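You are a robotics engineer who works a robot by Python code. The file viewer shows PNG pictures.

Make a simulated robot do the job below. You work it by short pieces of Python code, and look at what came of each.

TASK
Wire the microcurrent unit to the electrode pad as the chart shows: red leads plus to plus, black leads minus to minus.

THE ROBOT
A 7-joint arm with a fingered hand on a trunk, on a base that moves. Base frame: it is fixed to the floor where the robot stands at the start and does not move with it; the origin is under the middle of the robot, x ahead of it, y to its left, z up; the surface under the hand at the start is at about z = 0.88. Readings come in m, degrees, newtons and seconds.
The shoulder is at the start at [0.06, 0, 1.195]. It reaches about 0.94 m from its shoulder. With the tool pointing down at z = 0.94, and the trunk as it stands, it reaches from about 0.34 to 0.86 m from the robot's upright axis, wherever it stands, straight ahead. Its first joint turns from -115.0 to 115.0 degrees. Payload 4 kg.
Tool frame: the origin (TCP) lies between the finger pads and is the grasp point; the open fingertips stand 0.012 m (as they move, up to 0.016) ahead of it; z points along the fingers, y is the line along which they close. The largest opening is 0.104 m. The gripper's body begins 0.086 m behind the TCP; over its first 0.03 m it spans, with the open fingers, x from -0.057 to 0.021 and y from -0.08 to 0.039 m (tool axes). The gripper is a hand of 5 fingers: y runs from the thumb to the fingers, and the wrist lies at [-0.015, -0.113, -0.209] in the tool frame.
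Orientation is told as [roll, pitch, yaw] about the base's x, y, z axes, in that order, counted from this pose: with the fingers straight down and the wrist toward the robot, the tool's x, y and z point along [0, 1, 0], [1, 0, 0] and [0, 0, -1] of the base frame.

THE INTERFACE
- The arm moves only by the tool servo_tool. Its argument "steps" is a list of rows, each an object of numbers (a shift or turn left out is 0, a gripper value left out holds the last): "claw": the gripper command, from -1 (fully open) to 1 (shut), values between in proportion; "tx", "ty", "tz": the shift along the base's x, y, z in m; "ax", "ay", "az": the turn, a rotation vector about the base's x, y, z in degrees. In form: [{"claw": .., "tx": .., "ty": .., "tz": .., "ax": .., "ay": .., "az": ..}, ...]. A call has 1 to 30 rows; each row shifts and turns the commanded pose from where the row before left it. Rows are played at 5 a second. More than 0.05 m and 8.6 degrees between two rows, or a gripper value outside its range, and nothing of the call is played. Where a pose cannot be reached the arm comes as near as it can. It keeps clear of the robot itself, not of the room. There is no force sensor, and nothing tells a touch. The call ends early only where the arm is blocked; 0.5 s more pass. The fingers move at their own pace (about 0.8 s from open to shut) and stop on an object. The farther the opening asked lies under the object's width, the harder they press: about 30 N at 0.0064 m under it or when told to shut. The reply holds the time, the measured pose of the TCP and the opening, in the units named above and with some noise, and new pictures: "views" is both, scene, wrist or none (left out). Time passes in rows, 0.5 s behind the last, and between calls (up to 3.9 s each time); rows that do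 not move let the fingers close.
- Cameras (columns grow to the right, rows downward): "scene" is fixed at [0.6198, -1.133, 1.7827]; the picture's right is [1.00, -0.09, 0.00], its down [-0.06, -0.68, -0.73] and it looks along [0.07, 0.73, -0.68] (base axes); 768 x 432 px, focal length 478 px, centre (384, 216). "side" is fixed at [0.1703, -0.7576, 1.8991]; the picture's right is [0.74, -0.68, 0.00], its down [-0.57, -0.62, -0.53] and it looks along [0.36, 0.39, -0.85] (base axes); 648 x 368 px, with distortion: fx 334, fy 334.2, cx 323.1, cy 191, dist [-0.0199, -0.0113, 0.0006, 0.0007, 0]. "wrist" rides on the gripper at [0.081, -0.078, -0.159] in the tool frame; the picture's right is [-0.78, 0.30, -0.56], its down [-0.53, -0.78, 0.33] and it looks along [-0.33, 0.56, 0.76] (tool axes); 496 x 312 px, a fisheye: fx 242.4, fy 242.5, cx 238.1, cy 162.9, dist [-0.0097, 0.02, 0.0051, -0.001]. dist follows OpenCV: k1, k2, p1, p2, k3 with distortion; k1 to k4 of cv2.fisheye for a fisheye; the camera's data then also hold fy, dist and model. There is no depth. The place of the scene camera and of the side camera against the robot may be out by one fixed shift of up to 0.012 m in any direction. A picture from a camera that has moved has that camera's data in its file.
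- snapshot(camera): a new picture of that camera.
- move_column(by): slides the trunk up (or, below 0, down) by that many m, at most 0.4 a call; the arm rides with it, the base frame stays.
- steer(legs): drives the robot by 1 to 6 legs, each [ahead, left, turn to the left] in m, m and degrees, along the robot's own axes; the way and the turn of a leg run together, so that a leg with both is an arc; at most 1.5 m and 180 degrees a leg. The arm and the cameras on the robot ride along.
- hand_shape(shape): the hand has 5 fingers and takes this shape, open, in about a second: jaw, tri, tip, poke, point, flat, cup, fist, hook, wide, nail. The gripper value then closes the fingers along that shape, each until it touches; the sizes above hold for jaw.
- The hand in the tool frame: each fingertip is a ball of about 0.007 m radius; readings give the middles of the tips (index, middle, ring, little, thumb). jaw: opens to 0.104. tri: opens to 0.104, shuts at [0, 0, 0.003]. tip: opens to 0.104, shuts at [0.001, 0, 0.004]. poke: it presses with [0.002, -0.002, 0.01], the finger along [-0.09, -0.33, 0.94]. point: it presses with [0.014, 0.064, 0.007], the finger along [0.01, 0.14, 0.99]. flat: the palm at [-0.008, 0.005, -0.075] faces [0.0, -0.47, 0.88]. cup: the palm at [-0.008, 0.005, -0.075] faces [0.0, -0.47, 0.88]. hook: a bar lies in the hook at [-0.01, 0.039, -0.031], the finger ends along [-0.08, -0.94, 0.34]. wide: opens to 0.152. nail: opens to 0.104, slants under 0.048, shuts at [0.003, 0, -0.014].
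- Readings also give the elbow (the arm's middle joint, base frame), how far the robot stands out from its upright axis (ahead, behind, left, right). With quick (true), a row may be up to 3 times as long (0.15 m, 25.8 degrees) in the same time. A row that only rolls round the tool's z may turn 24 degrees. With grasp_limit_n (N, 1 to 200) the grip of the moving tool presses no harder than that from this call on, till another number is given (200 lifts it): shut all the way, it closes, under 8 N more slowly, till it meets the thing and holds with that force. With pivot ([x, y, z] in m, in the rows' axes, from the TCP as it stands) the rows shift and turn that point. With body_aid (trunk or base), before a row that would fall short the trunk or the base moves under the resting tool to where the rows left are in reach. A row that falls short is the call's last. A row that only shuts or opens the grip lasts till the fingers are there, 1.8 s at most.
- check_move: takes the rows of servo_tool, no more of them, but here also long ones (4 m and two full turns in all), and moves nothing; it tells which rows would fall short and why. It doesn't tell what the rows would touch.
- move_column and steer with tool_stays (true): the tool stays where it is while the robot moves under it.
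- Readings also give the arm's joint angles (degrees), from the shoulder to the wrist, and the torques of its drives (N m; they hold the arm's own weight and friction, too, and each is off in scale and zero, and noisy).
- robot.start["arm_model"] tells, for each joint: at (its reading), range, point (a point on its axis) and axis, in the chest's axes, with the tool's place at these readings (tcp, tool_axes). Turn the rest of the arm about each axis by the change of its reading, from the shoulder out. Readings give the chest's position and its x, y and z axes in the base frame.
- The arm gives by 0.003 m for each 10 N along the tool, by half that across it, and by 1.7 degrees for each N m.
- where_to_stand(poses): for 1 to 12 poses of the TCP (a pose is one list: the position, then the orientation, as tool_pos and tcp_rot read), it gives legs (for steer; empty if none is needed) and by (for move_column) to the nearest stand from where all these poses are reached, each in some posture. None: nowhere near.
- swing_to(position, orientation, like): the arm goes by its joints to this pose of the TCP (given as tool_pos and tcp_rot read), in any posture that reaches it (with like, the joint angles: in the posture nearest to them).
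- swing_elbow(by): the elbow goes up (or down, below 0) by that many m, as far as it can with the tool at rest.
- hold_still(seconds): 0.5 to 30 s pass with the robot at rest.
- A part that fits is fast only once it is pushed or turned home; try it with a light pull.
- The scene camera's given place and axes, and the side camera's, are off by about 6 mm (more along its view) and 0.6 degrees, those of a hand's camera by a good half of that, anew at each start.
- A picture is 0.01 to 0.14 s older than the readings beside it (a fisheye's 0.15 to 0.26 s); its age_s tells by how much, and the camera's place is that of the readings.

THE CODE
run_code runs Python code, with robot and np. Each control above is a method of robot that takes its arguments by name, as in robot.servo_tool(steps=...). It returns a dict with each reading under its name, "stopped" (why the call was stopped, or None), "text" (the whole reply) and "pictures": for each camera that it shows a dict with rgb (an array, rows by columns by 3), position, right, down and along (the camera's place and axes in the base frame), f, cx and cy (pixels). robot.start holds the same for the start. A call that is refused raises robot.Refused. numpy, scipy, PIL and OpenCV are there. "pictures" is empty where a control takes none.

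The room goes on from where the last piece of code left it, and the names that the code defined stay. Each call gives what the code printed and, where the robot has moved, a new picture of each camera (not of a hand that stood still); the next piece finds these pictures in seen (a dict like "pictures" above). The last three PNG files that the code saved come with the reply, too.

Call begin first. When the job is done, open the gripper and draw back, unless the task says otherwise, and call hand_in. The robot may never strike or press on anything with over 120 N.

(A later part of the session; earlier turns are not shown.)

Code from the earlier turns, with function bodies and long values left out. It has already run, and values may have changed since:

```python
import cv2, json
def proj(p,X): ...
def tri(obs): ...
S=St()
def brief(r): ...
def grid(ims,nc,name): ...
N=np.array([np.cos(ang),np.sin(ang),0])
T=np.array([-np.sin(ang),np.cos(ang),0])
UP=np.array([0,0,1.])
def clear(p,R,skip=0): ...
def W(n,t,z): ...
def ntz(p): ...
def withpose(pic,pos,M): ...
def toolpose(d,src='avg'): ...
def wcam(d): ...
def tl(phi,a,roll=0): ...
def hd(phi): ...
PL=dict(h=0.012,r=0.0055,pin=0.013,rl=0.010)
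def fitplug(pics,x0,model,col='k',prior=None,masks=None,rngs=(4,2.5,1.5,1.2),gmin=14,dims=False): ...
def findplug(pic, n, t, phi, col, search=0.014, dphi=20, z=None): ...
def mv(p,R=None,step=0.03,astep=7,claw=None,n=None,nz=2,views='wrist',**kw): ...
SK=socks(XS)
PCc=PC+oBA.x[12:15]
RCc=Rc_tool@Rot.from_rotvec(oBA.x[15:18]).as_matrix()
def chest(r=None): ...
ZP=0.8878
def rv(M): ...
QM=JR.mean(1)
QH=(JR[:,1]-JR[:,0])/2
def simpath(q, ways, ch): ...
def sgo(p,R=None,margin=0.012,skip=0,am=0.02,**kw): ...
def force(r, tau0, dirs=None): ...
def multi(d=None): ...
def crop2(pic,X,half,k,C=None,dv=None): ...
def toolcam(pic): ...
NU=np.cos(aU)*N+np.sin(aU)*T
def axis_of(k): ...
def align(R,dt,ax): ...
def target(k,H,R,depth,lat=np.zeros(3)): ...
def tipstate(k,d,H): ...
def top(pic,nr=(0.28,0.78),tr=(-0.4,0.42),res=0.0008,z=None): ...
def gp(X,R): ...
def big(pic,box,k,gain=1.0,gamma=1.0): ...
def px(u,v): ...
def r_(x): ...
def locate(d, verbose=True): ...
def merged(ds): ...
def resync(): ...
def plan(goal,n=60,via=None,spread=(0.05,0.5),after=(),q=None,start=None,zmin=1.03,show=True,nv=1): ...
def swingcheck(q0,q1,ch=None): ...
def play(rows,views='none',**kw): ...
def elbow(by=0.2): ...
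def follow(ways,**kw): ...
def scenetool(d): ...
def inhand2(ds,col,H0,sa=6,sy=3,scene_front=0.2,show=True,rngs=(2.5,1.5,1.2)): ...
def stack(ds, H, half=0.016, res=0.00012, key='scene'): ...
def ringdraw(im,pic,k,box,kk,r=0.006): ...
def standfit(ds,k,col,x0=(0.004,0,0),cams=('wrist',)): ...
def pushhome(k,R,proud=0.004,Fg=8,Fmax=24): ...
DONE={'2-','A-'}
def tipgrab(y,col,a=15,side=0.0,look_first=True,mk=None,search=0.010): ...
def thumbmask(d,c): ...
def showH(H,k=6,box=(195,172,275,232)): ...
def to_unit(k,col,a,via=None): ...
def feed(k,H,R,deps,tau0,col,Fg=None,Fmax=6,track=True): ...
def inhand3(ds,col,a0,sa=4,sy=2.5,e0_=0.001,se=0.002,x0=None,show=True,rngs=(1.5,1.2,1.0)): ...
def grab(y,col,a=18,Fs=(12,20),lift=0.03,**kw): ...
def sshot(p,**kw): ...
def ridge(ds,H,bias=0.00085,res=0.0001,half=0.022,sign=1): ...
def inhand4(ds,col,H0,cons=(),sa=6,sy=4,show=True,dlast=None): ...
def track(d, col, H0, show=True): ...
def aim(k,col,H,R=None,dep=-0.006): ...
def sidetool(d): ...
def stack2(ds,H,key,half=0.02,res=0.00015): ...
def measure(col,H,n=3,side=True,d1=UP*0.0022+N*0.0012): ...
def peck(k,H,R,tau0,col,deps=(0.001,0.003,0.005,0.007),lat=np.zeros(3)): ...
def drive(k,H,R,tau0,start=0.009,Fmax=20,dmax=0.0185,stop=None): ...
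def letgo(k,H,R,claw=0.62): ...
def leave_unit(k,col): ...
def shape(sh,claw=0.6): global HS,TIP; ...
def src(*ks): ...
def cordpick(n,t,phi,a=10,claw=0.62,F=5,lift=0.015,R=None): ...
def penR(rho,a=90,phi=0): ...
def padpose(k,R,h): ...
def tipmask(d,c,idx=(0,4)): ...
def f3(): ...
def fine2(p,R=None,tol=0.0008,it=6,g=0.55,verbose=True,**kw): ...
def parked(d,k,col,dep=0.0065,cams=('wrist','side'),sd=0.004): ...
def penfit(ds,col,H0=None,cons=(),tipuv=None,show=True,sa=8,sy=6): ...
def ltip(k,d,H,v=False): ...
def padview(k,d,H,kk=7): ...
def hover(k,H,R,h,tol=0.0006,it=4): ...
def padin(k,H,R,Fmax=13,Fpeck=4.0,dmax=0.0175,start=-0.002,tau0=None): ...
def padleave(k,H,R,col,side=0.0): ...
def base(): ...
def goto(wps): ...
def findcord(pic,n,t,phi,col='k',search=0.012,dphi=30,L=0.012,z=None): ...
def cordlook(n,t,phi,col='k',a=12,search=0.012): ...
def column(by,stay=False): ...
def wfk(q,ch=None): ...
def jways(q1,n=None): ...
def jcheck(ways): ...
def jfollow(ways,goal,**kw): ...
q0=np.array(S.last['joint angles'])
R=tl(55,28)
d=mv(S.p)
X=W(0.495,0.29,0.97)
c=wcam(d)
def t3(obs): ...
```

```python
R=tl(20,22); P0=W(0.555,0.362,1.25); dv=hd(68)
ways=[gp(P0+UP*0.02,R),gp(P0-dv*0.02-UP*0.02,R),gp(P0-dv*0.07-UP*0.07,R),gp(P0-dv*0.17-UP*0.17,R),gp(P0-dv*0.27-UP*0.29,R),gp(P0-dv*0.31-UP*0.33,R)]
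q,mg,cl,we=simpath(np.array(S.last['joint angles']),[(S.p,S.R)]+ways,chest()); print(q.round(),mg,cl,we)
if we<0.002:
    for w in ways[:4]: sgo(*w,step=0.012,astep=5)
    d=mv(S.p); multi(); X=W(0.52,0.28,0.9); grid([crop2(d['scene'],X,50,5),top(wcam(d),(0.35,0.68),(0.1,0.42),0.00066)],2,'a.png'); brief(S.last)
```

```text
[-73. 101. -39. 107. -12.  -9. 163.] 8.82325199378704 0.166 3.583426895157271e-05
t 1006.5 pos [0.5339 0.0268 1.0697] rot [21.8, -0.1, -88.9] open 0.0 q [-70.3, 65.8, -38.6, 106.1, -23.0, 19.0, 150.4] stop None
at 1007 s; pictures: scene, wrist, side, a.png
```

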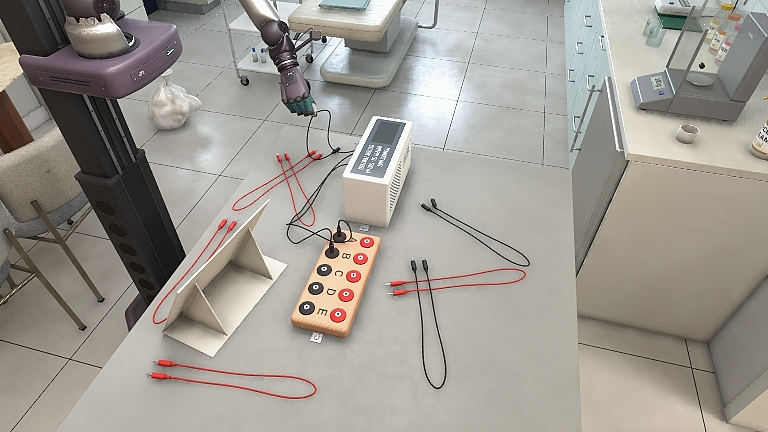

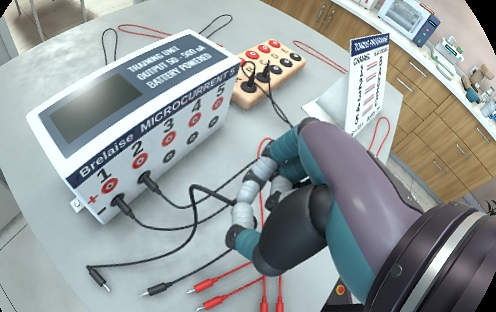

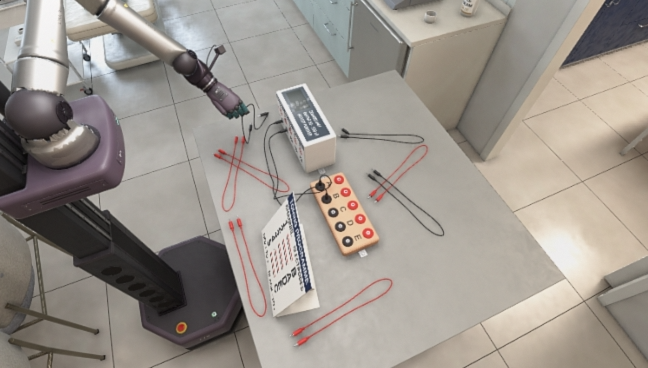

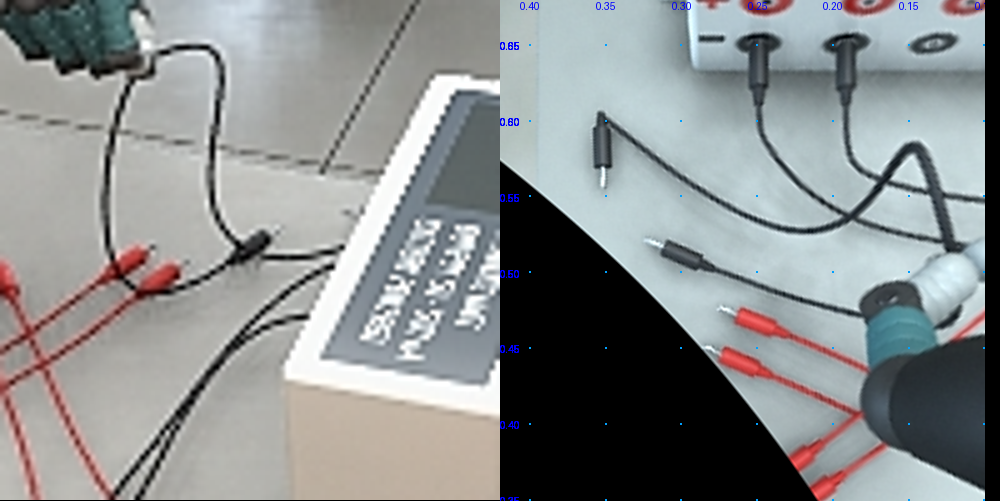

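```python
R=tl(35,18); sgo(*gp(W(0.42,0.12,1.0),R),step=0.015); column(-0.2,stay=True); sgo(*gp(W(0.365,0.055,0.905),R),step=0.012,margin=0.005); d=mv(S.p); i0=top(wcam(d),(0.3,0.68),(0.0,0.42),0.0007); multi(); brief(S.last)
grid([i0,top(d['side'],(0.3,0.68),(0.0,0.42),0.0007)],2,'a.png')
```

```text
column [0.0081, 0.028, 1.196] [ 2.5 -3.   2.1]
t 1021.0 pos [ 0.3656 -0.0701  0.8935] rot [18.1, 0.0, -74.2] open 0.0 q [-80.3, 74.5, -52.5, 143.0, -20.4, -27.6, 139.3] stop None
at 1021 s; pictures: scene, wrist, side, a.png
```

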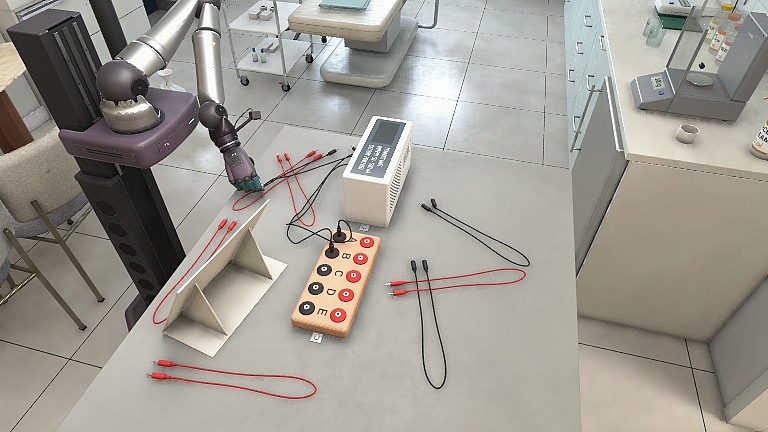

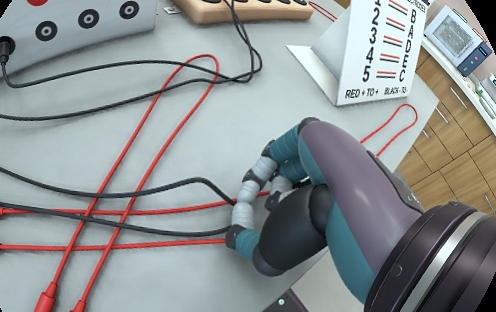

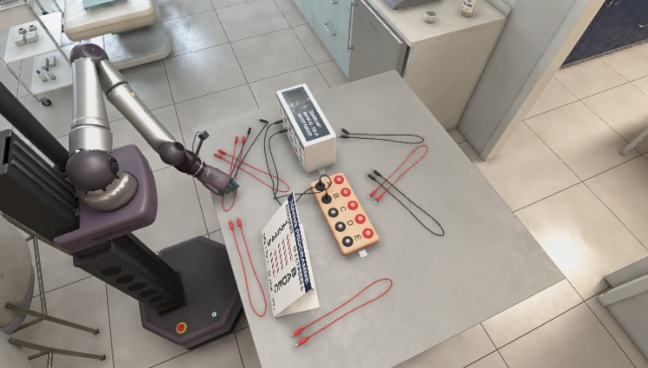

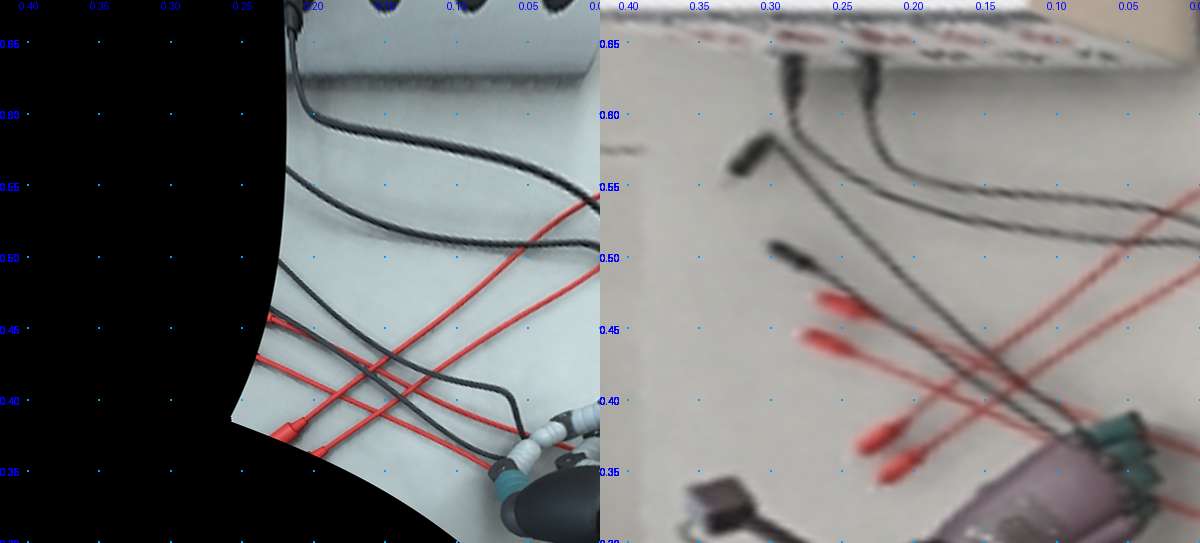

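```python
play([dict(claw=0.58)],grasp_limit_n=200); mv(S.p+UP*0.05,nz=0,views='none')
R=tl(55,18); goal=gp(W(0.503,0.29,ZP+0.07)-hd(55)*0.035,R)
aft=[gp(W(0.503,0.29,ZP),R),gp(W(0.50,0.25,0.96),R),gp(W(0.50,0.10,0.97),tl(10,18)),gp(SK['5-']-N*0.062,tl(0,18)),gp(SK['5-']-N*0.015,tl(0,18))]
ways=plan(goal,n=20,after=aft,zmin=0.96,spread=(0.04,0.3)); follow(ways); d=mv(S.p)
top(wcam(d),(0.42,0.66),(0.18,0.42),0.0004).save('a.png')
y,sc,nn,e=findplug(wcam(d),0.503,0.29,55,'k'); print(y,sc,nn,e); y2,sc,nn,e=findplug(wcam(d),0.572,0.315,140,'k'); print(y2,sc,nn,e)
```

```text
40 [-37.  63. -33.  86. -20.  36. 133.] margin 10 clear 0.064 err 0.0000 elbow 0.16 L 1.3
  40 [-36.  62. -32.  86. -22.  36. 134.] margin 11 clear 0.064 err 0.0000 elbow 0.16 L 1.5
  40 [-36.  62. -31.  86. -23.  36. 135.] margin 11 clear 0.064 err 0.0001 elbow 0.16 L 1.5
t 1026.5 pos [0.5453 0.0859 0.9437] rot [18.2, -0.3, -54.2] open 0.0209 q [-76.5, 53.2, -46.2, 115.4, -36.2, 1.2, 128.4] stop None
[ 0.5105  0.2978 65.0065] 0.88 36 0.2
[  0.5591   0.3117 111.924 ] 0.71 36 0.21
at 1027 s; pictures: scene, wrist, side, a.png
```

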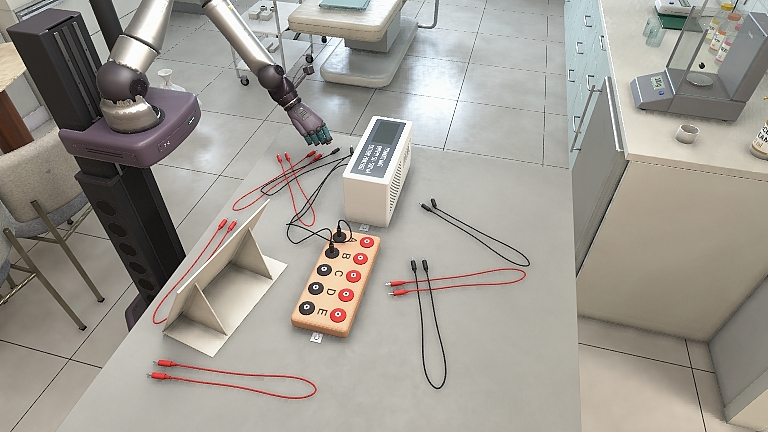

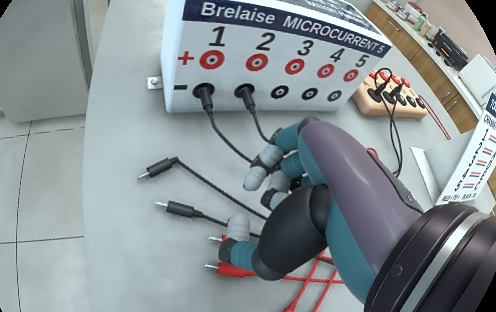

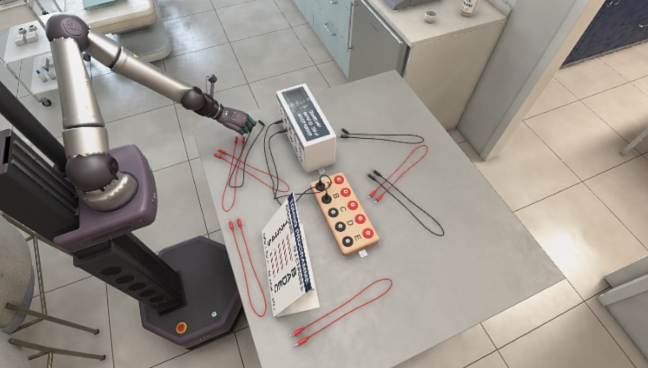

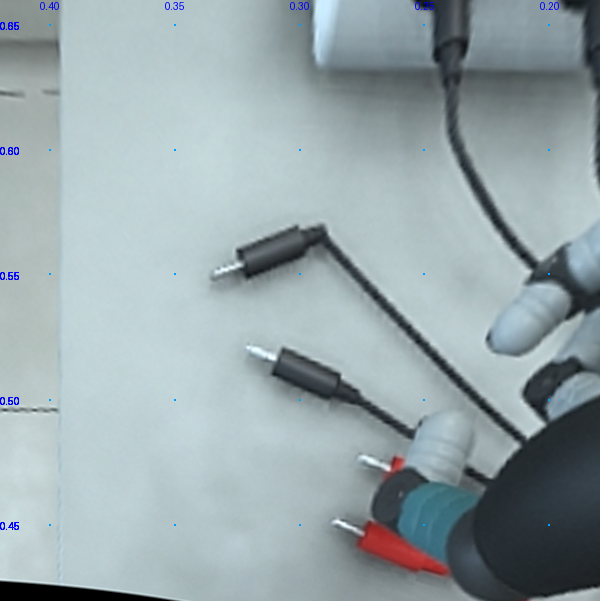

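```python
def approach(y,aft=(),a=18,n=20,back=0.03,h=0.06):
    R=tl(y[2],a); goal=gp(W(y[0],y[1],ZP+h)-hd(y[2])*back,R); print(clear(*gp(W(y[0],y[1],ZP),R),skip=2))
    ways=plan(goal,n=n,after=[gp(W(y[0],y[1],ZP),R),gp(W(y[0],y[1],ZP+0.05),R)]+list(aft),zmin=0.96,spread=(0.03,0.3)); follow(ways)
k='5-'; col='k'; y=y2
aft=[gp(W(0.52,0.25,0.98),tl(70,18)),gp(W(0.50,0.10,0.98),tl(10,18)),gp(SK[k]-N*0.062,tl(0,18)),gp(SK[k]-N*0.015,tl(0,18))]
approach(y,aft); d,H=grab(y,col)
```

```text
{'table': 0.003, 'unit': 0.024, 'pad': 0.277, 'chart': 0.317, 'chartback': 0.357}
  47 [-36.  62. -32.  87. -22.  36. 135.] margin 31 clear 0.064 err 0.0000 elbow 0.16 L 1.3
  47 [-35.  62. -30.  87. -25.  36. 137.] margin 29 clear 0.064 err 0.0000 elbow 0.17 L 1.4
  47 [-35.  62. -30.  87. -24.  36. 137.] margin 29 clear 0.064 err 0.0000 elbow 0.16 L 1.4
t 1029.7 pos [0.635  0.0761 0.9333] rot [18.0, 0.2, 2.9] open 0.0209 q [-53.3, 64.9, -51.7, 96.5, -64.2, -50.1, 104.7] stop None
plug [  0.5581   0.3103 111.7437] 0.83 36 0.33
down z/F 4.5/0.4 2.6/0.3 1.2/-1.0 0.9/-1.4 0.6/0.2 0.1/0.6 0.2/2.5 err [-4.   0.3  0.1]
open 0.0073 idx [0.004, 0.0091, -0.0145] thb [0.0036, -0.0134, -0.0157] z -1.4
open 0.0038 idx [0.0039, 0.0079, -0.0133] thb [0.0023, -0.0116, -0.0144]
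inhand s 1.2 y -0.2 e 1.5 a 14.0 yaw -5.8 n 27 rms 0.29 tip [29.6 -5.  -5.6] open 0.0038
at 1046 s; pictures: scene, wrist, side, a.png
```

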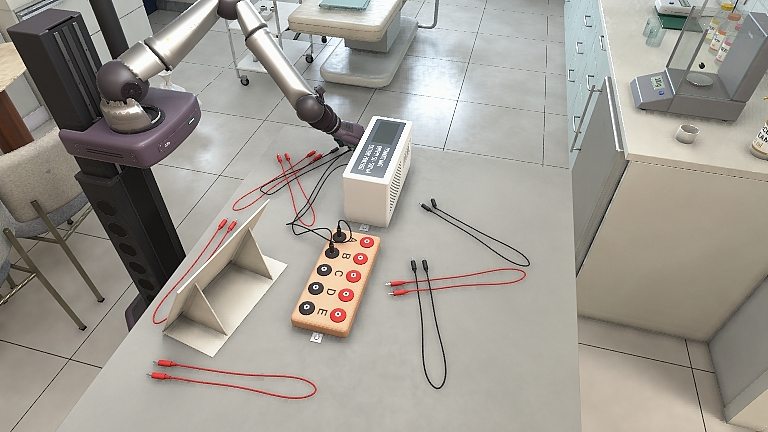

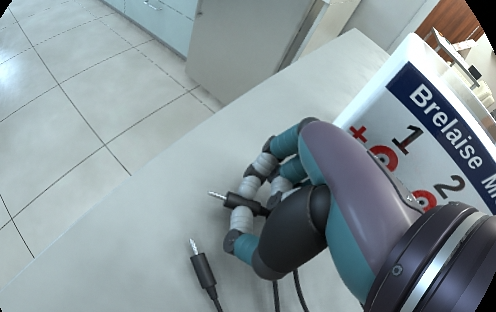

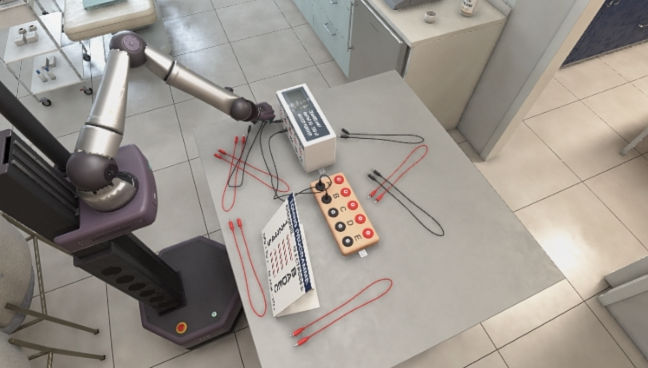

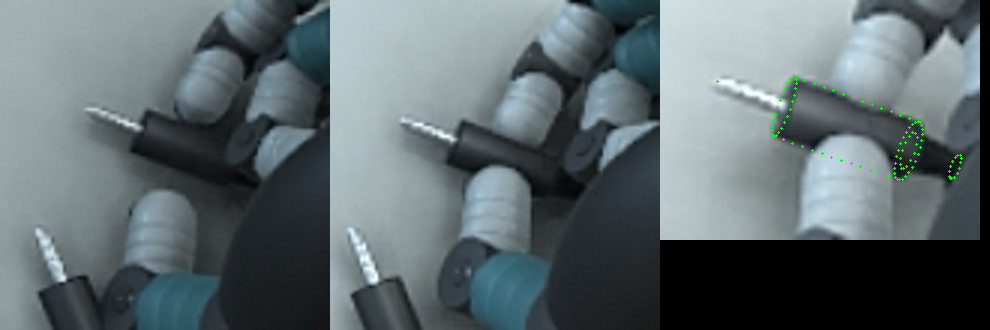

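```python
def front(k,col,H,via,a=18,zup=0.0):
    for w in via: sgo(*w,margin=0.003,step=0.025)
    R=align(tl(0,a),H['d'],NU); sgo(target(k,H,R,-0.045,UP*zup),R,margin=0.003,step=0.02); d=mv(S.p,nz=1); H=inhand3([d],col,np.degrees(np.arctan2(H['d'][2],H['d'][0])),sa=6)
    R=align(S.R,H['d'],NU); mv(target(k,H,R,-0.062,UP*zup)+S.off,R,nz=0,views='none'); H=measure(col,H); grid(S.ims,3,'a.png'); print(f3()); return H
S.off=np.zeros(3)
H=front(k,col,H,[gp(W(0.53,0.26,0.98),tl(80,18)),gp(W(0.52,0.10,1.0),tl(15,18)),gp(W(0.56,0.045,0.99),tl(0,18))],zup=0.03); brief(S.last)
```

```text
inhand s 2.8 y -4.0 e -6.7 a 17.9 yaw -3.6 n 27 rms 0.49 tip [ 32.7  -8.  -11.6] open 0.0037
  track dC [ 0.2 -0.1  0.2] da 0.2 dyaw 0.1 n 27 rms 0.70 dtip [ 0.2 -0.   0.2]
  ridge [(np.float64(-6.8), 36), (np.float64(-6.8), 70)]
fused C [  4.6  -3.  -13.3] e 0.1 a 16.7 yaw -4.5 sc 0.995 n 27 rms 0.31 tip [30.1 -5.1 -5.7] [-0.7 -0.7 -0.4 -1.1  0.3 -0.3  0.1]
open 3.7 idx [  3.9   7.9 -13.3] mid [ -8.9  -2.5 -57.7] thb [  1.9 -12.2 -14.7]
t 1055.3 pos [ 0.5304 -0.1454  0.9353] rot [17.7, -0.2, -113.0] open 0.0037 q [-41.0, 52.9, -31.9, 101.4, -27.9, 35.1, 143.7] stop None
at 1055 s; pictures: scene, wrist, side, a.png
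```

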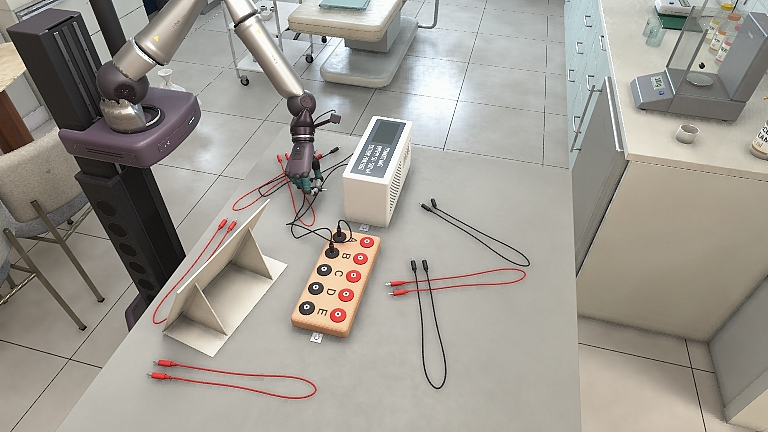

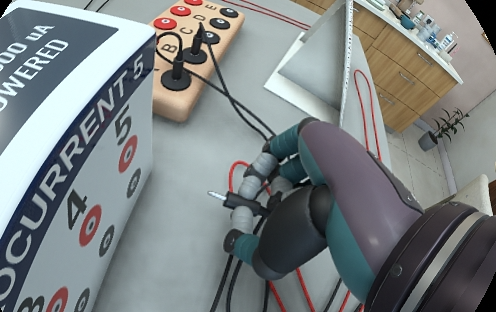

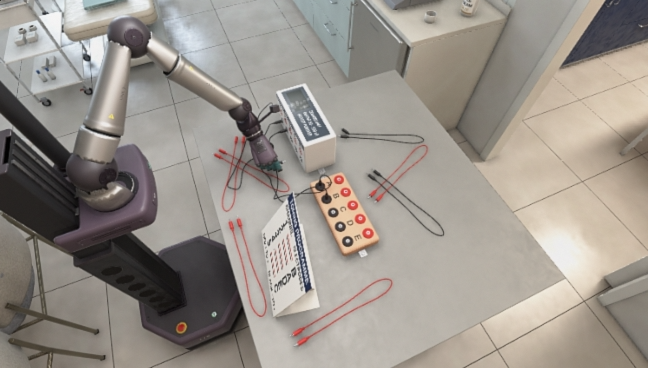

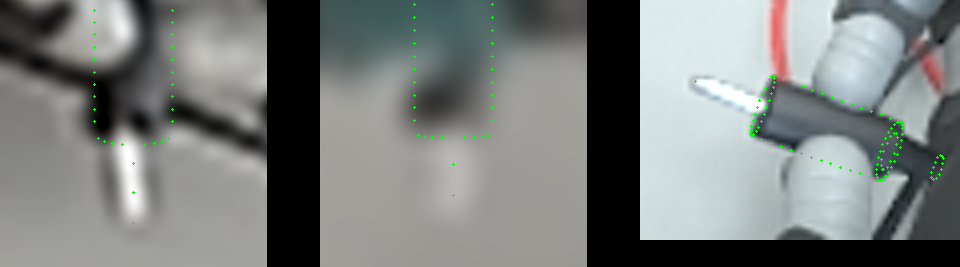

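```python
def refit(col,H):
    cons=ridge(S.ds,H); H=inhand4(S.ds,col,H,cons,sa=5); S.ims=[stack2(S.ds,H,'scene'),stack2(S.ds,H,'side'),showH(H,4)]; return H
H=refit(col,H); ims=S.ims; S.ims=[]
H,R,tau0=aim(k,col,H); ok=peck(k,H,R,tau0,col,deps=(0.001,0.003,0.005)); print(ok); grid(ims+S.ims,3,'a.png')
```

```text
ridge [(np.float64(-1.6), 102), (np.float64(-1.0), 99)]
fused C [  3.8  -2.3 -12. ] e 1.6 a 16.2 yaw -4.9 sc 1.004 n 27 rms 0.34 tip [29.5 -4.6 -4.6] [-0.1  0.1 -0.1 -1.2  0.7  0.7 -0.6]
  clear {'table': 0.04, 'unit': 0.007, 'pad': 0.055, 'chart': 0.196, 'chartback': 0.22}
  track dC [-0. -0.  0.] da 0.1 dyaw 0.0 n 27 rms 0.46 dtip [-0. -0.  0.]
aim [-3.1 -1.1 -0.7]
 dep 1.0 [ 0.5 -1.1 -1.3] F [0.4 0.3 0.2] slip 0.0 dtip [-0.  -0.1  0. ] n 10 open 0.0037
 dep 3.0 [ 2.7 -0.1 -0.6] F [-0.1  0.7  0.5] slip 0.0 dtip [ 0.   0.1 -0.1] n 6 open 0.0037
 dep 5.0 [ 4.9  0.4 -1.3] F [-2.   0.8 -0.9] slip 0.0 dtip [0. 0. 0.] n 0 open 0.0037
True
at 1060 s; pictures: scene, wrist, side, a.png
```

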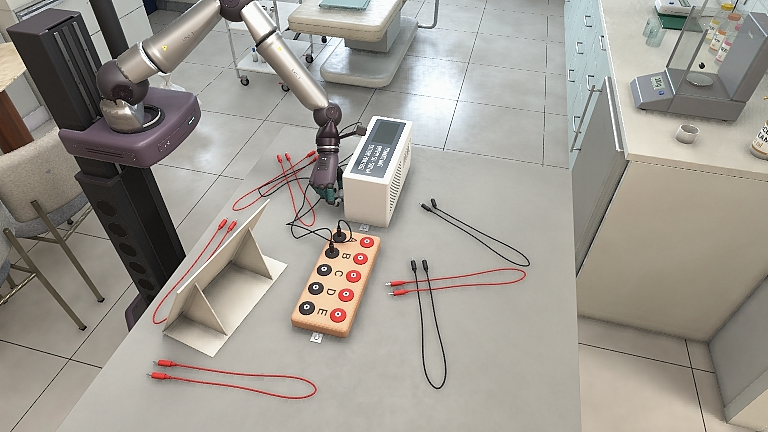

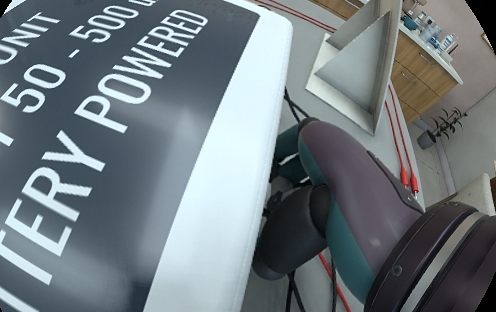

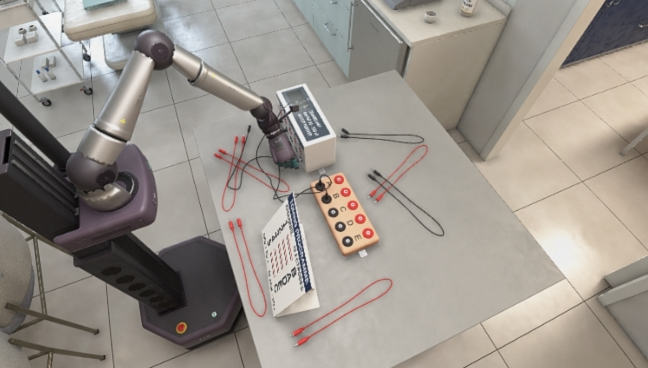

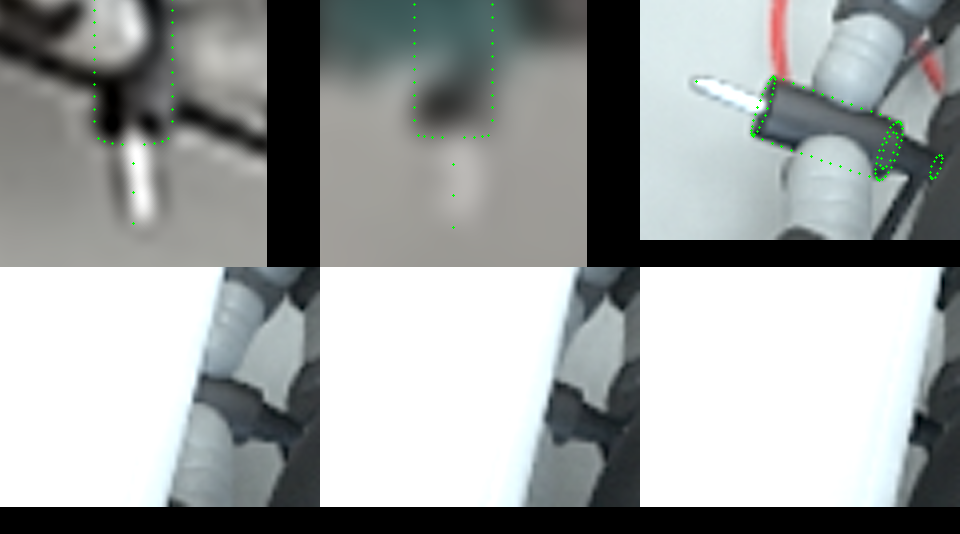

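```python
S.off=S.off+UP*0.0006
d=drive(k,H,R,tau0,start=0.007,Fmax=16)
if S.z>0.0125: letgo(k,H,R); g=leave_unit(k,col)
```

```text
drive 7.0/1.3 8.1/2.9 9.1/4.8 10.0/7.7 11.5/8.9 14.4/6.7 15.0/10.3 16.5/11.4 17.8/13.3 20.0/13.7 open 0.0042
seat 5- [-0.4  0.3 -0.2] 30 0.23
at 1074 s; pictures: scene, wrist, side, a.png
```

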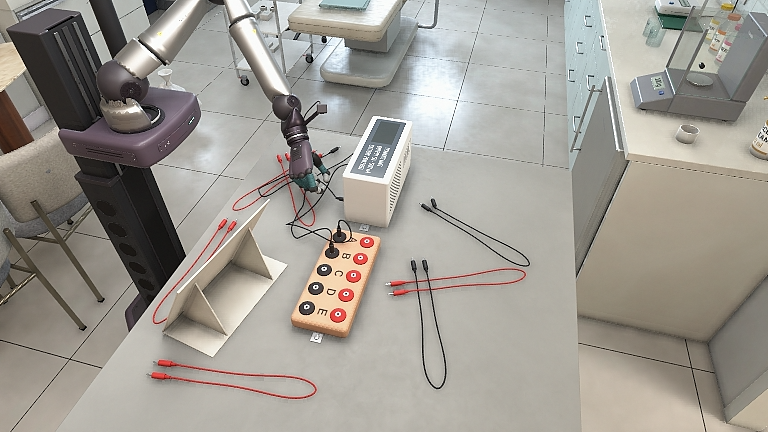

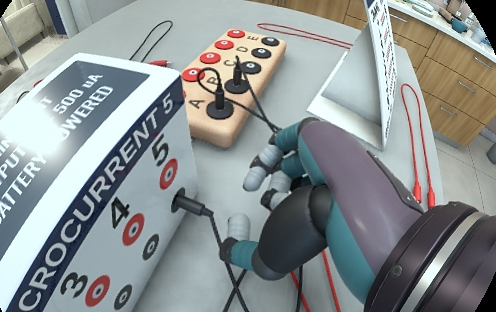

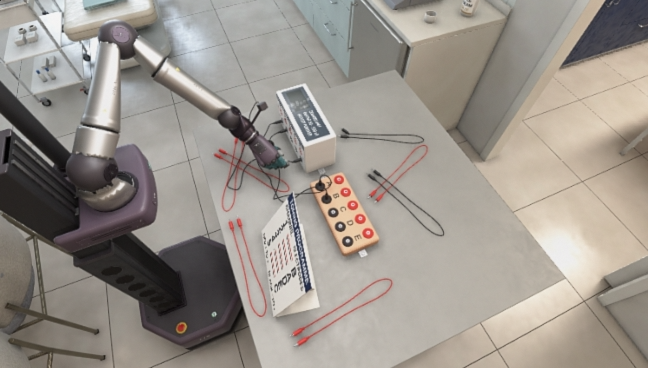

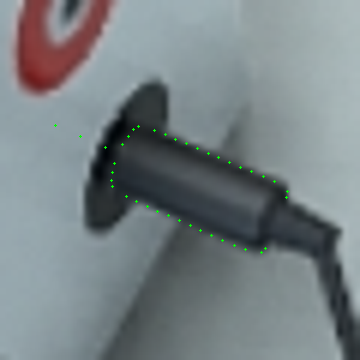

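```python
DONE.add('5-')
def front(k,col,H,via,a=18,zup=0.0):
    for w in via: sgo(*w,margin=0.003,step=0.025)
    R=align(tl(0,a),H['d'],NU); sgo(target(k,H,R,-0.062,UP*zup),R,margin=0.003,step=0.02); d=mv(S.p,nz=1)
    H1=track(d,col,H)
    if H1['n']<18 or H1['e']>0.7: H1=inhand3([d],col,np.degrees(np.arctan2(H['d'][2],H['d'][0])),sa=6)
    H=measure(col,H1); H=refit(col,H); grid(S.ims,3,'b.png'); print(f3()); return H
k='5+'; y=np.array([0.5105,0.2978,65.0])
sgo(S.p+UP*0.04-N*0.02,margin=0.003)
aft=[gp(W(0.50,0.24,0.99),tl(50,18)),gp(W(0.52,0.10,1.0),tl(10,18)),gp(SK[k]-N*0.062,tl(0,18)),gp(SK[k]-N*0.015,tl(0,18))]
approach(y,aft); d,H=grab(y,col,search=0.018)
S.off=np.zeros(3); H=front(k,col,H,aft[:2]); brief(S.last)
```

```text
{'table': 0.003, 'unit': 0.073, 'pad': 0.304, 'chart': 0.378, 'chartback': 0.421}
  46 [-37.  56. -32.  88. -23.  39. 132.] margin 23 clear 0.094 err 0.0000 elbow 0.20 L 2.1
  45 [-38.  57. -34.  88. -21.  39. 131.] margin 25 clear 0.094 err 0.0000 elbow 0.19 L 2.3
  45 [-38.  57. -34.  88. -21.  39. 131.] margin 24 clear 0.094 err 0.0000 elbow 0.19 L 2.2
t 1077.7 pos [0.5607 0.0882 0.9346] rot [17.8, -0.4, -44.3] open 0.0202 q [-74.9, 56.8, -48.7, 114.3, -43.0, -9.2, 128.0] stop None
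plug [ 0.5046  0.3011 62.6249] 0.85 36 0.24
down z/F 2.6/0.1 1.5/-0.1 0.7/0.7 0.9/1.2 0.5/3.1 err [ 1.1 -0.9  0.5]
open 0.0071 idx [0.0043, 0.0093, -0.0139] thb [0.0031, -0.0135, -0.0139] z -0.1
open 0.0053 idx [0.0041, 0.0079, -0.0148] thb [0.0018, -0.0133, -0.015]
inhand s 1.2 y 0.6 e 2.5 a 21.7 yaw -0.9 n 27 rms 0.37 tip [28.2 -2.7 -2.2] open 0.0053
  track dC [0.2 0.1 0.1] da 0.0 dyaw -0.3 n 27 rms 0.45 dtip [ 0.2 -0.1  0.1]
  track dC [-0. -0.  0.] da -0.1 dyaw -0.1 n 26 rms 0.43 dtip [ 0.  -0.1 -0. ]
  ridge [(np.float64(0.1), 75), (np.float64(0.7), 103)]
fused C [  2.6  -1.4 -10.5] e 3.6 a 14.9 yaw -4.5 sc 1.007 n 26 rms 0.30 tip [28.4 -3.5 -3.6] [ 0.3  1.1 -1.7 -1.1  0.9  0.1  0.2]
  ridge [(np.float64(-0.0), 73), (np.float64(-0.1), 105)]
fused C [  2.4  -1.3 -10.2] e 4.1 a 14.2 yaw -4.9 sc 1.008 n 26 rms 0.29 tip [28.3 -3.6 -3.7] [ 0.4  1.3 -0.1 -1.2  0.9 -0.1  0.4]
open 4.8 idx [  2.8   9.  -13.4] mid [ -7.9  -1.6 -58.3] thb [  1.6 -12.5 -15.6]
t 1099.3 pos [ 0.5338 -0.1445  0.959 ] rot [21.5, 0.1, -110.3] open 0.0048 q [-47.9, 52.1, -39.8, 105.1, -23.8, 29.6, 140.8] stop None
at 1099 s; pictures: scene, wrist, side, a.png, b.png
```

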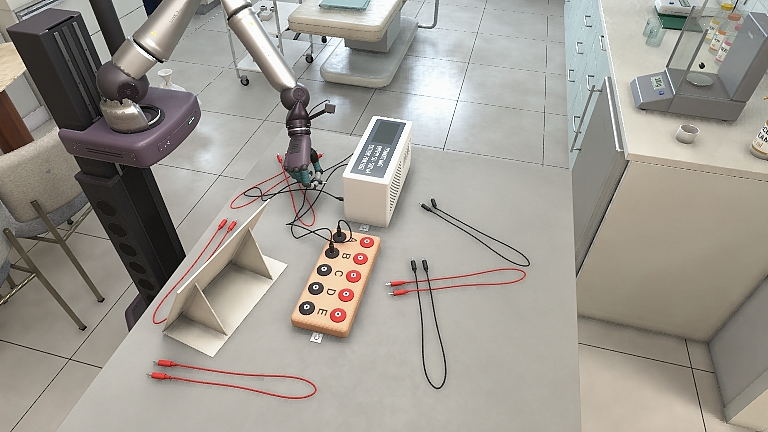

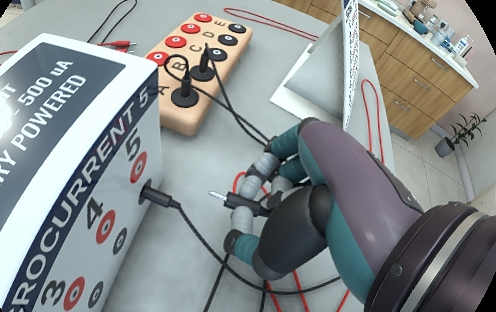

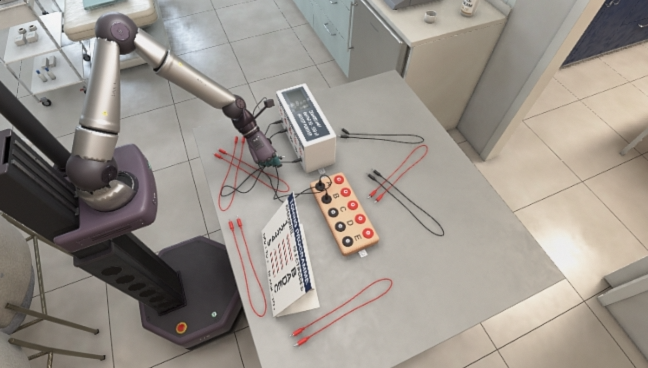

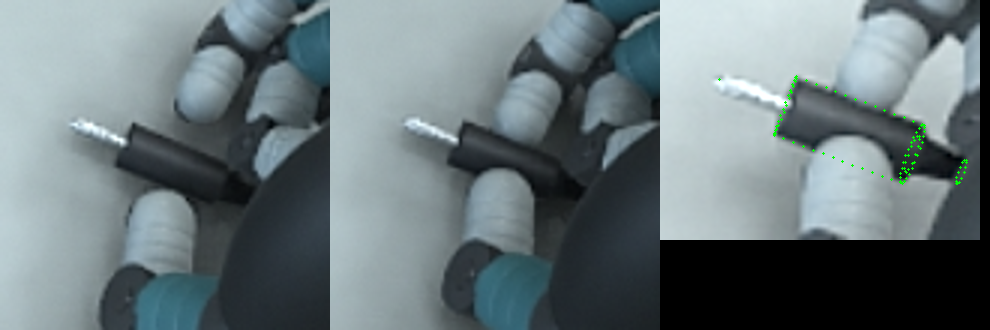

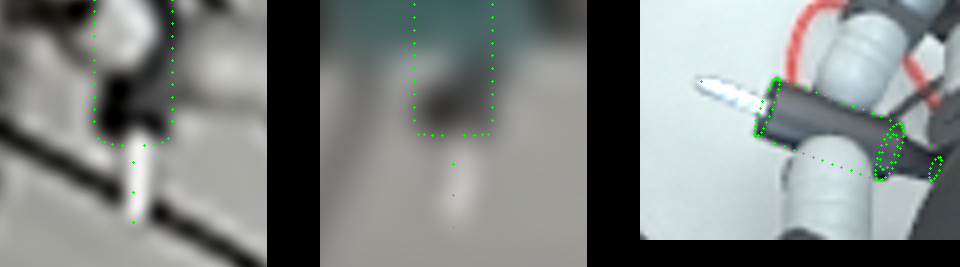

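```python
def chan(pic,col):
    a=pic['rgb'].astype(float)
    return a[...,1] if col=='k' else a.max(2) if col=='v' else a[...,1]-0.35*a[...,0]
def park(k,col,H,stop=0.0062):
    S.ims=[]; H,R,tau0=aim(k,col,H); lg=[]; dep=0.001
    while dep<0.016:
        d=mv(target(k,H,R,dep)+S.off,nz=1); F=force(S.last,tau0); ts=tipstate(k,d,H); f=-F@NU; lg.append('%s/%.1f'%(ts.round(1),f)); S.ims.append(big(d['wrist'],(195,172,275,232),3,1.15,0.75))
        if f>(4.5 if ts[0]<4 else 7) or ts[0]>stop*1e3: break
        S.off-=0.3*np.clip(ts[1]*T+ts[2]*UP,-1.5,1.5)*1e-3; dep+=0.002 if ts[0]<4 else 0.0013
    print(' '.join(lg),f3()); grid(S.ims,4,'b.png'); S.HR=(H,R,tau0); S.z=ts[0]*1e-3
    return ts[0]>stop*1e3 and f<7
def unpark(k,col):
    play([dict(claw=0.62)],grasp_limit_n=200); g=leave_unit(k,'v' if col=='k' else col); d=S.d; C_,dv_=standfit([d],k,'v' if col=='k' else col,x0=(PL['pin']+g,0,0)); crop2(wcam(d),SK[k]-NU*0.02,35,5,C_,dv_).save('a.png'); return C_,dv_
if park(k,col,H): Cp,dp=unpark(k,col)
```

```text
clear {'table': 0.088, 'unit': 0.005, 'pad': 0.08, 'chart': 0.193, 'chartback': 0.221}
  track dC [0. 0. 0.] da -0.2 dyaw 0.1 n 27 rms 0.27 dtip [ 0.1  0.  -0.1]
aim [-2.5  0.2  0.1]
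[ 0.2 -0.  -0.2]/-1.3 [3.  0.5 0.2]/-0.5 [ 4.6 -1.4 -0.7]/-0.1 [ 6.2 -0.3 -0.5]/-2.0 open 4.2 idx [  6.3   7.6 -12.9] mid [ -7.9  -1.6 -58.3] thb [  2.4 -11.1 -15.4]
seat 5+ [-7.5 -1.6 -0.5] 33 0.23
depth 6.5 lean 1.9 1.8 deg [ 1.2 -0.1] 33 0.2
at 1112 s; pictures: scene, wrist, side, b.png, a.png
```

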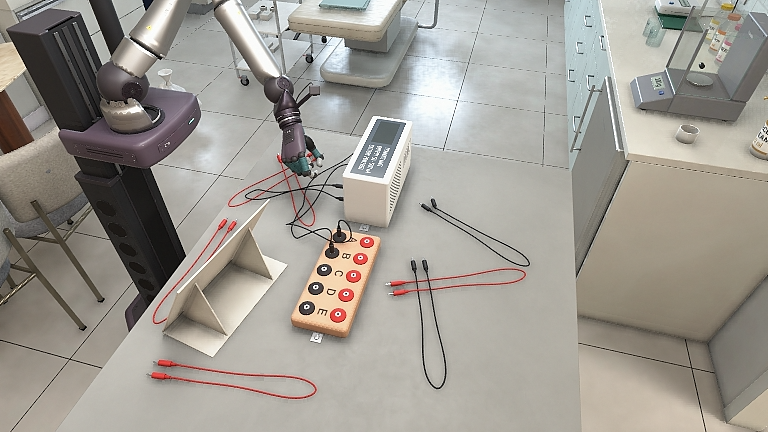

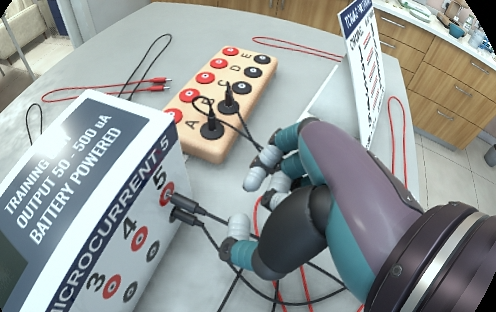

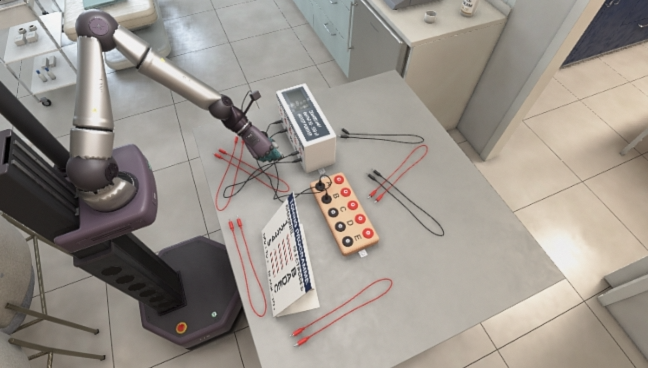

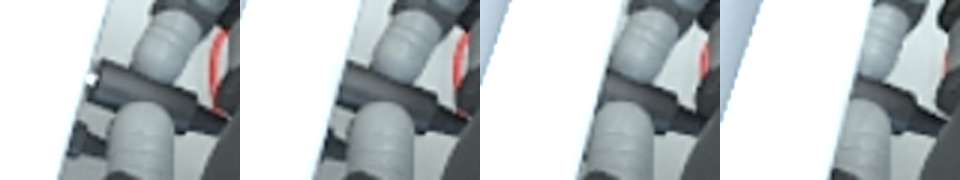

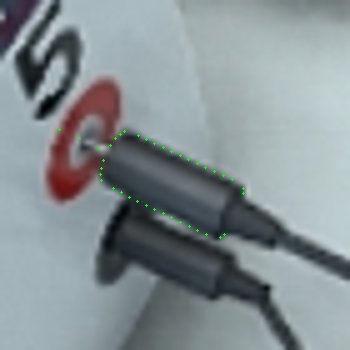

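```python
def parked(d,k,col,dep=0.0065,sd=0.001,x0=(0.0,0.03)):
    col='v' if col=='k' else col
    p,R=locate(d,False); c=withpose(d['wrist'],p+R@PCc,R@RCc); ax=axis_of(k); u,v=(N,T) if k[0].isalpha() else (T,UP)
    def m(x):
        dv=ax-u*x[1]-v*x[2]; dv/=np.linalg.norm(dv); return SK[k]+dv*(x[0]-PL['pin']-PL['h'])+u*x[3]+v*x[4],dv
    mk=thumbmask(d,toolcam(d['wrist'])); best=None; pr=lambda x:np.array([(x[0]-dep)/sd,(x[1]-x0[0])/0.08,(x[2]-x0[1])/0.08,x[3]/0.0004,x[4]/0.0004])
    for l1,l2 in ((0,0),(0.07,0),(-0.07,0),(0,0.07),(0,-0.07),(0.14,0),(0.07,-0.07),(0.07,0.07)):
        x,n,e,_=fitplug([c],[dep,l1,l2,0,0],m,col,prior=pr,masks=[mk],rngs=(2,1.5,1.2),gmin=9); sc=n*e**2/0.09+np.sum(pr(x)**2)-3*n
        if n>8 and (best is None or sc<best[0]): best=(sc,x,n,e)
    _,x,n,e=best; C,dv=m(x); print('parked depth %.1f lean %.1f %.1f'%(x[0]*1e3,np.degrees(x[1]),np.degrees(x[2])),n,round(e,2),'tool C',(R.T@(C-p)*1e3).round(1),'d',(R.T@dv).round(3)); S.ims=[crop2(c,C,30,6,C,dv)]; S.Cw,S.dw=C,dv; S.fit=(n,e)
    return R.T@(C-p),R.T@dv
def penways(k,kp,Cp,rho=22,ph=25):
    R=penR(rho); Rp=tl(ph,0); Rm=cv2.Rodrigues(rv(Rp@R.T)*0.5)[0]@R; c=ntz(SK[k]); cp=ntz(SK[kp])
    return [gp(Cp,R),gp(Cp-N*0.04,R),gp(W(0.575,(c[1]*0.6+cp[1]*0.4),1.02),Rm),gp(W(cp[0]-0.02,cp[1],1.02),Rp),gp(SK[kp]+UP*0.015,Rp)]
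def pengo(k,kp,col,Cp,rho=22,ph=25):
    aft=penways(k,kp,Cp,rho,ph); R=aft[0][1]; dep=PL['pin']+PL['h']-(SK[k]-Cp)@NU; S.dep0=dep
    ways=plan(gp(Cp-N*0.012+R[:,0]*0.035,R),n=20,after=aft,spread=(0.02,0.25),zmin=1.02); follow(ways,claw=0.55); S.off=np.zeros(3)
    G=gp(Cp-NU*0.001,R)[0]+R[:,1]*0.002-R[:,0]*0.001
    d=fine2(G+R[:,0]*0.012,R,it=2,step=0.012); d=fine2(G,R,it=3,step=0.006); Ct,dt=parked(d,k,col,dep); ims=S.ims
    if abs(Ct[0]-0.003)>0.0009 and S.fit[1]<0.5:
        G=toolpose(d)[0]+R@np.array([Ct[0]-0.003,(Ct[1]+0.002)*0.5,Ct[2]+0.0125]); d=fine2(G,R,it=3,step=0.004); Ct,dt=parked(d,k,col,dep); ims+=S.ims
    grid(ims,2,'a.png'); S.aft=aft; return Ct,dt
kp='C-'; Ct,dt=pengo(k,kp,col,Cp)
```

```text
33 [ 16.  58.   2.  76. -59.  35.  97.] margin 0 clear 0.051 err 0.0002 elbow 0.18 L 1.3
  33 [ 15.  58.   0.  76. -57.  34.  96.] margin 2 clear 0.051 err 0.0002 elbow 0.18 L 1.6
  33 [ 16.  58.   3.  76. -60.  35.  98.] margin 1 clear 0.051 err 0.0002 elbow 0.18 L 1.4
t 1114.9 pos [ 0.5959 -0.1731  1.0021] rot [89.7, 22.0, -109.5] open 0.0234 q [-73.2, 98.2, -67.9, 110.0, 53.8, -6.9, 158.5] stop None
  err [ 0.5  4.3 -2.8] [ 0.8  3.4 -2. ]
  err [ 0.6  7.4 -8.3] [-3.  -4.7  2.1] [-2.  -2.   2.3]
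parked depth 6.8 lean 9.0 -1.4 35 0.48 tool C [  5.5  -1.9 -14.8] d [0.087 0.133 0.987]
  err [-2.4 -0.8  1.9] [-2.3 -0.4  2. ] [-1.  -1.   1.2]
parked depth 8.4 lean 8.9 -4.3 36 0.51 tool C [  3.   -1.  -11.7] d [0.13  0.113 0.985]
at 1125 s; pictures: scene, wrist, side, a.png
```

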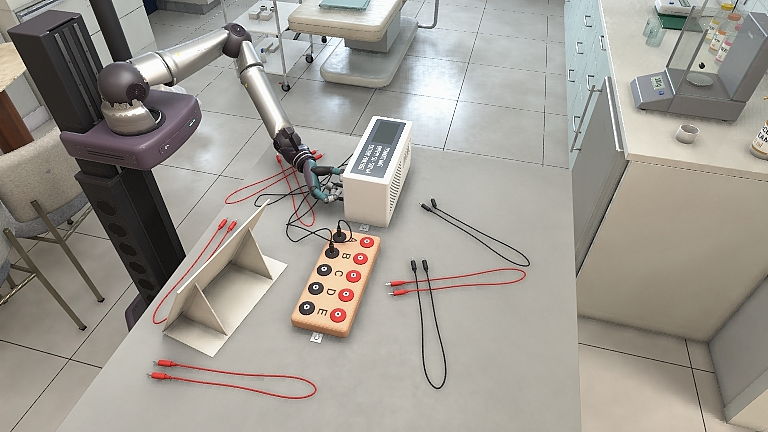

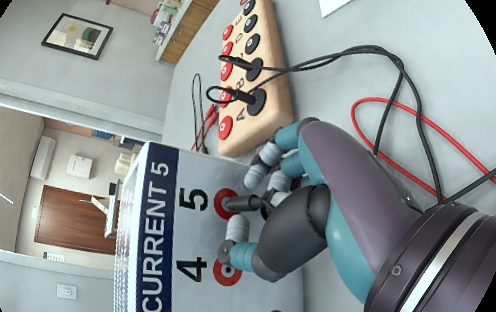

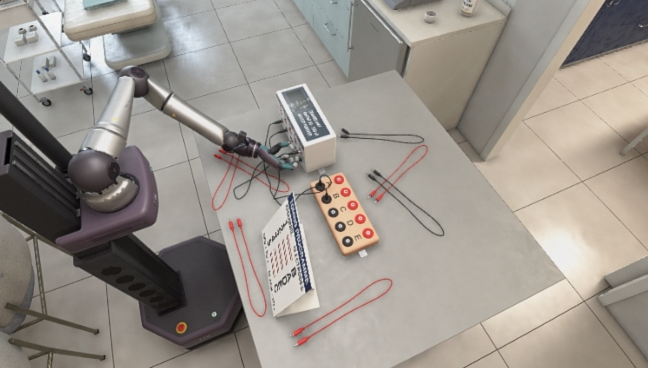

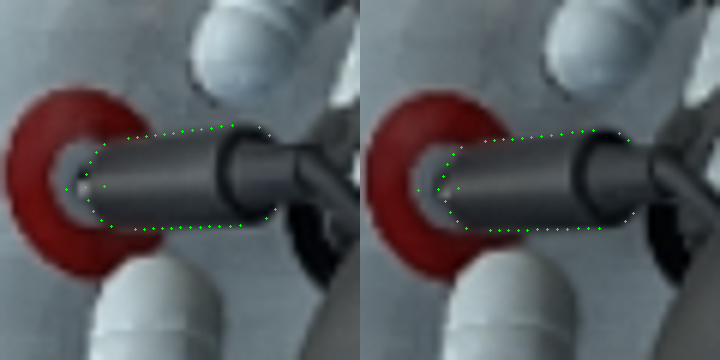

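```python
brief(S.last); p_before=toolpose(S.d)[0]; elbow(0.12); S.off=np.zeros(3); d=mv(S.p); brief(S.last); print(ntz(toolpose(d)[0]-p_before)*1e3)
print(simpath(np.array(S.last['joint angles']),[(S.p,S.R)]+S.aft[1:],chest()))
Ct,dt=parked(d,k,col,S.dep0); S.ims[0].save('a.png')
```

```text
t 1124.6 pos [ 0.6076 -0.1619  0.9635] rot [89.7, 22.0, -109.5] open 0.024 q [-66.5, 90.1, -55.4, 104.5, 83.8, -20.7, 121.6] stop None
elbow [0.3613, 0.1516, 1.3033] [-45.2, 70.6, -29.0, 104.7, 70.5, -48.8, 110.6] None
t 1126.7 pos [ 0.6072 -0.1624  0.9637] rot [89.7, 22.0, -109.5] open 0.024 q [-45.2, 70.6, -29.0, 104.7, 70.4, -48.8, 110.6] stop None
[-0.2627 -0.5902  0.3562]
(array([ -5.8811,  62.636 , -33.8918,  76.6383,  -3.5641,  24.5378,  62.4864]), 30.549122647977512, 0.051, np.float64(1.4431957917069113e-05))
parked depth 7.9 lean 5.2 -3.2 33 0.42 tool C [  3.3  -0.7 -12.1] d [0.089 0.061 0.994]
at 1127 s; pictures: scene, wrist, side, a.png
```

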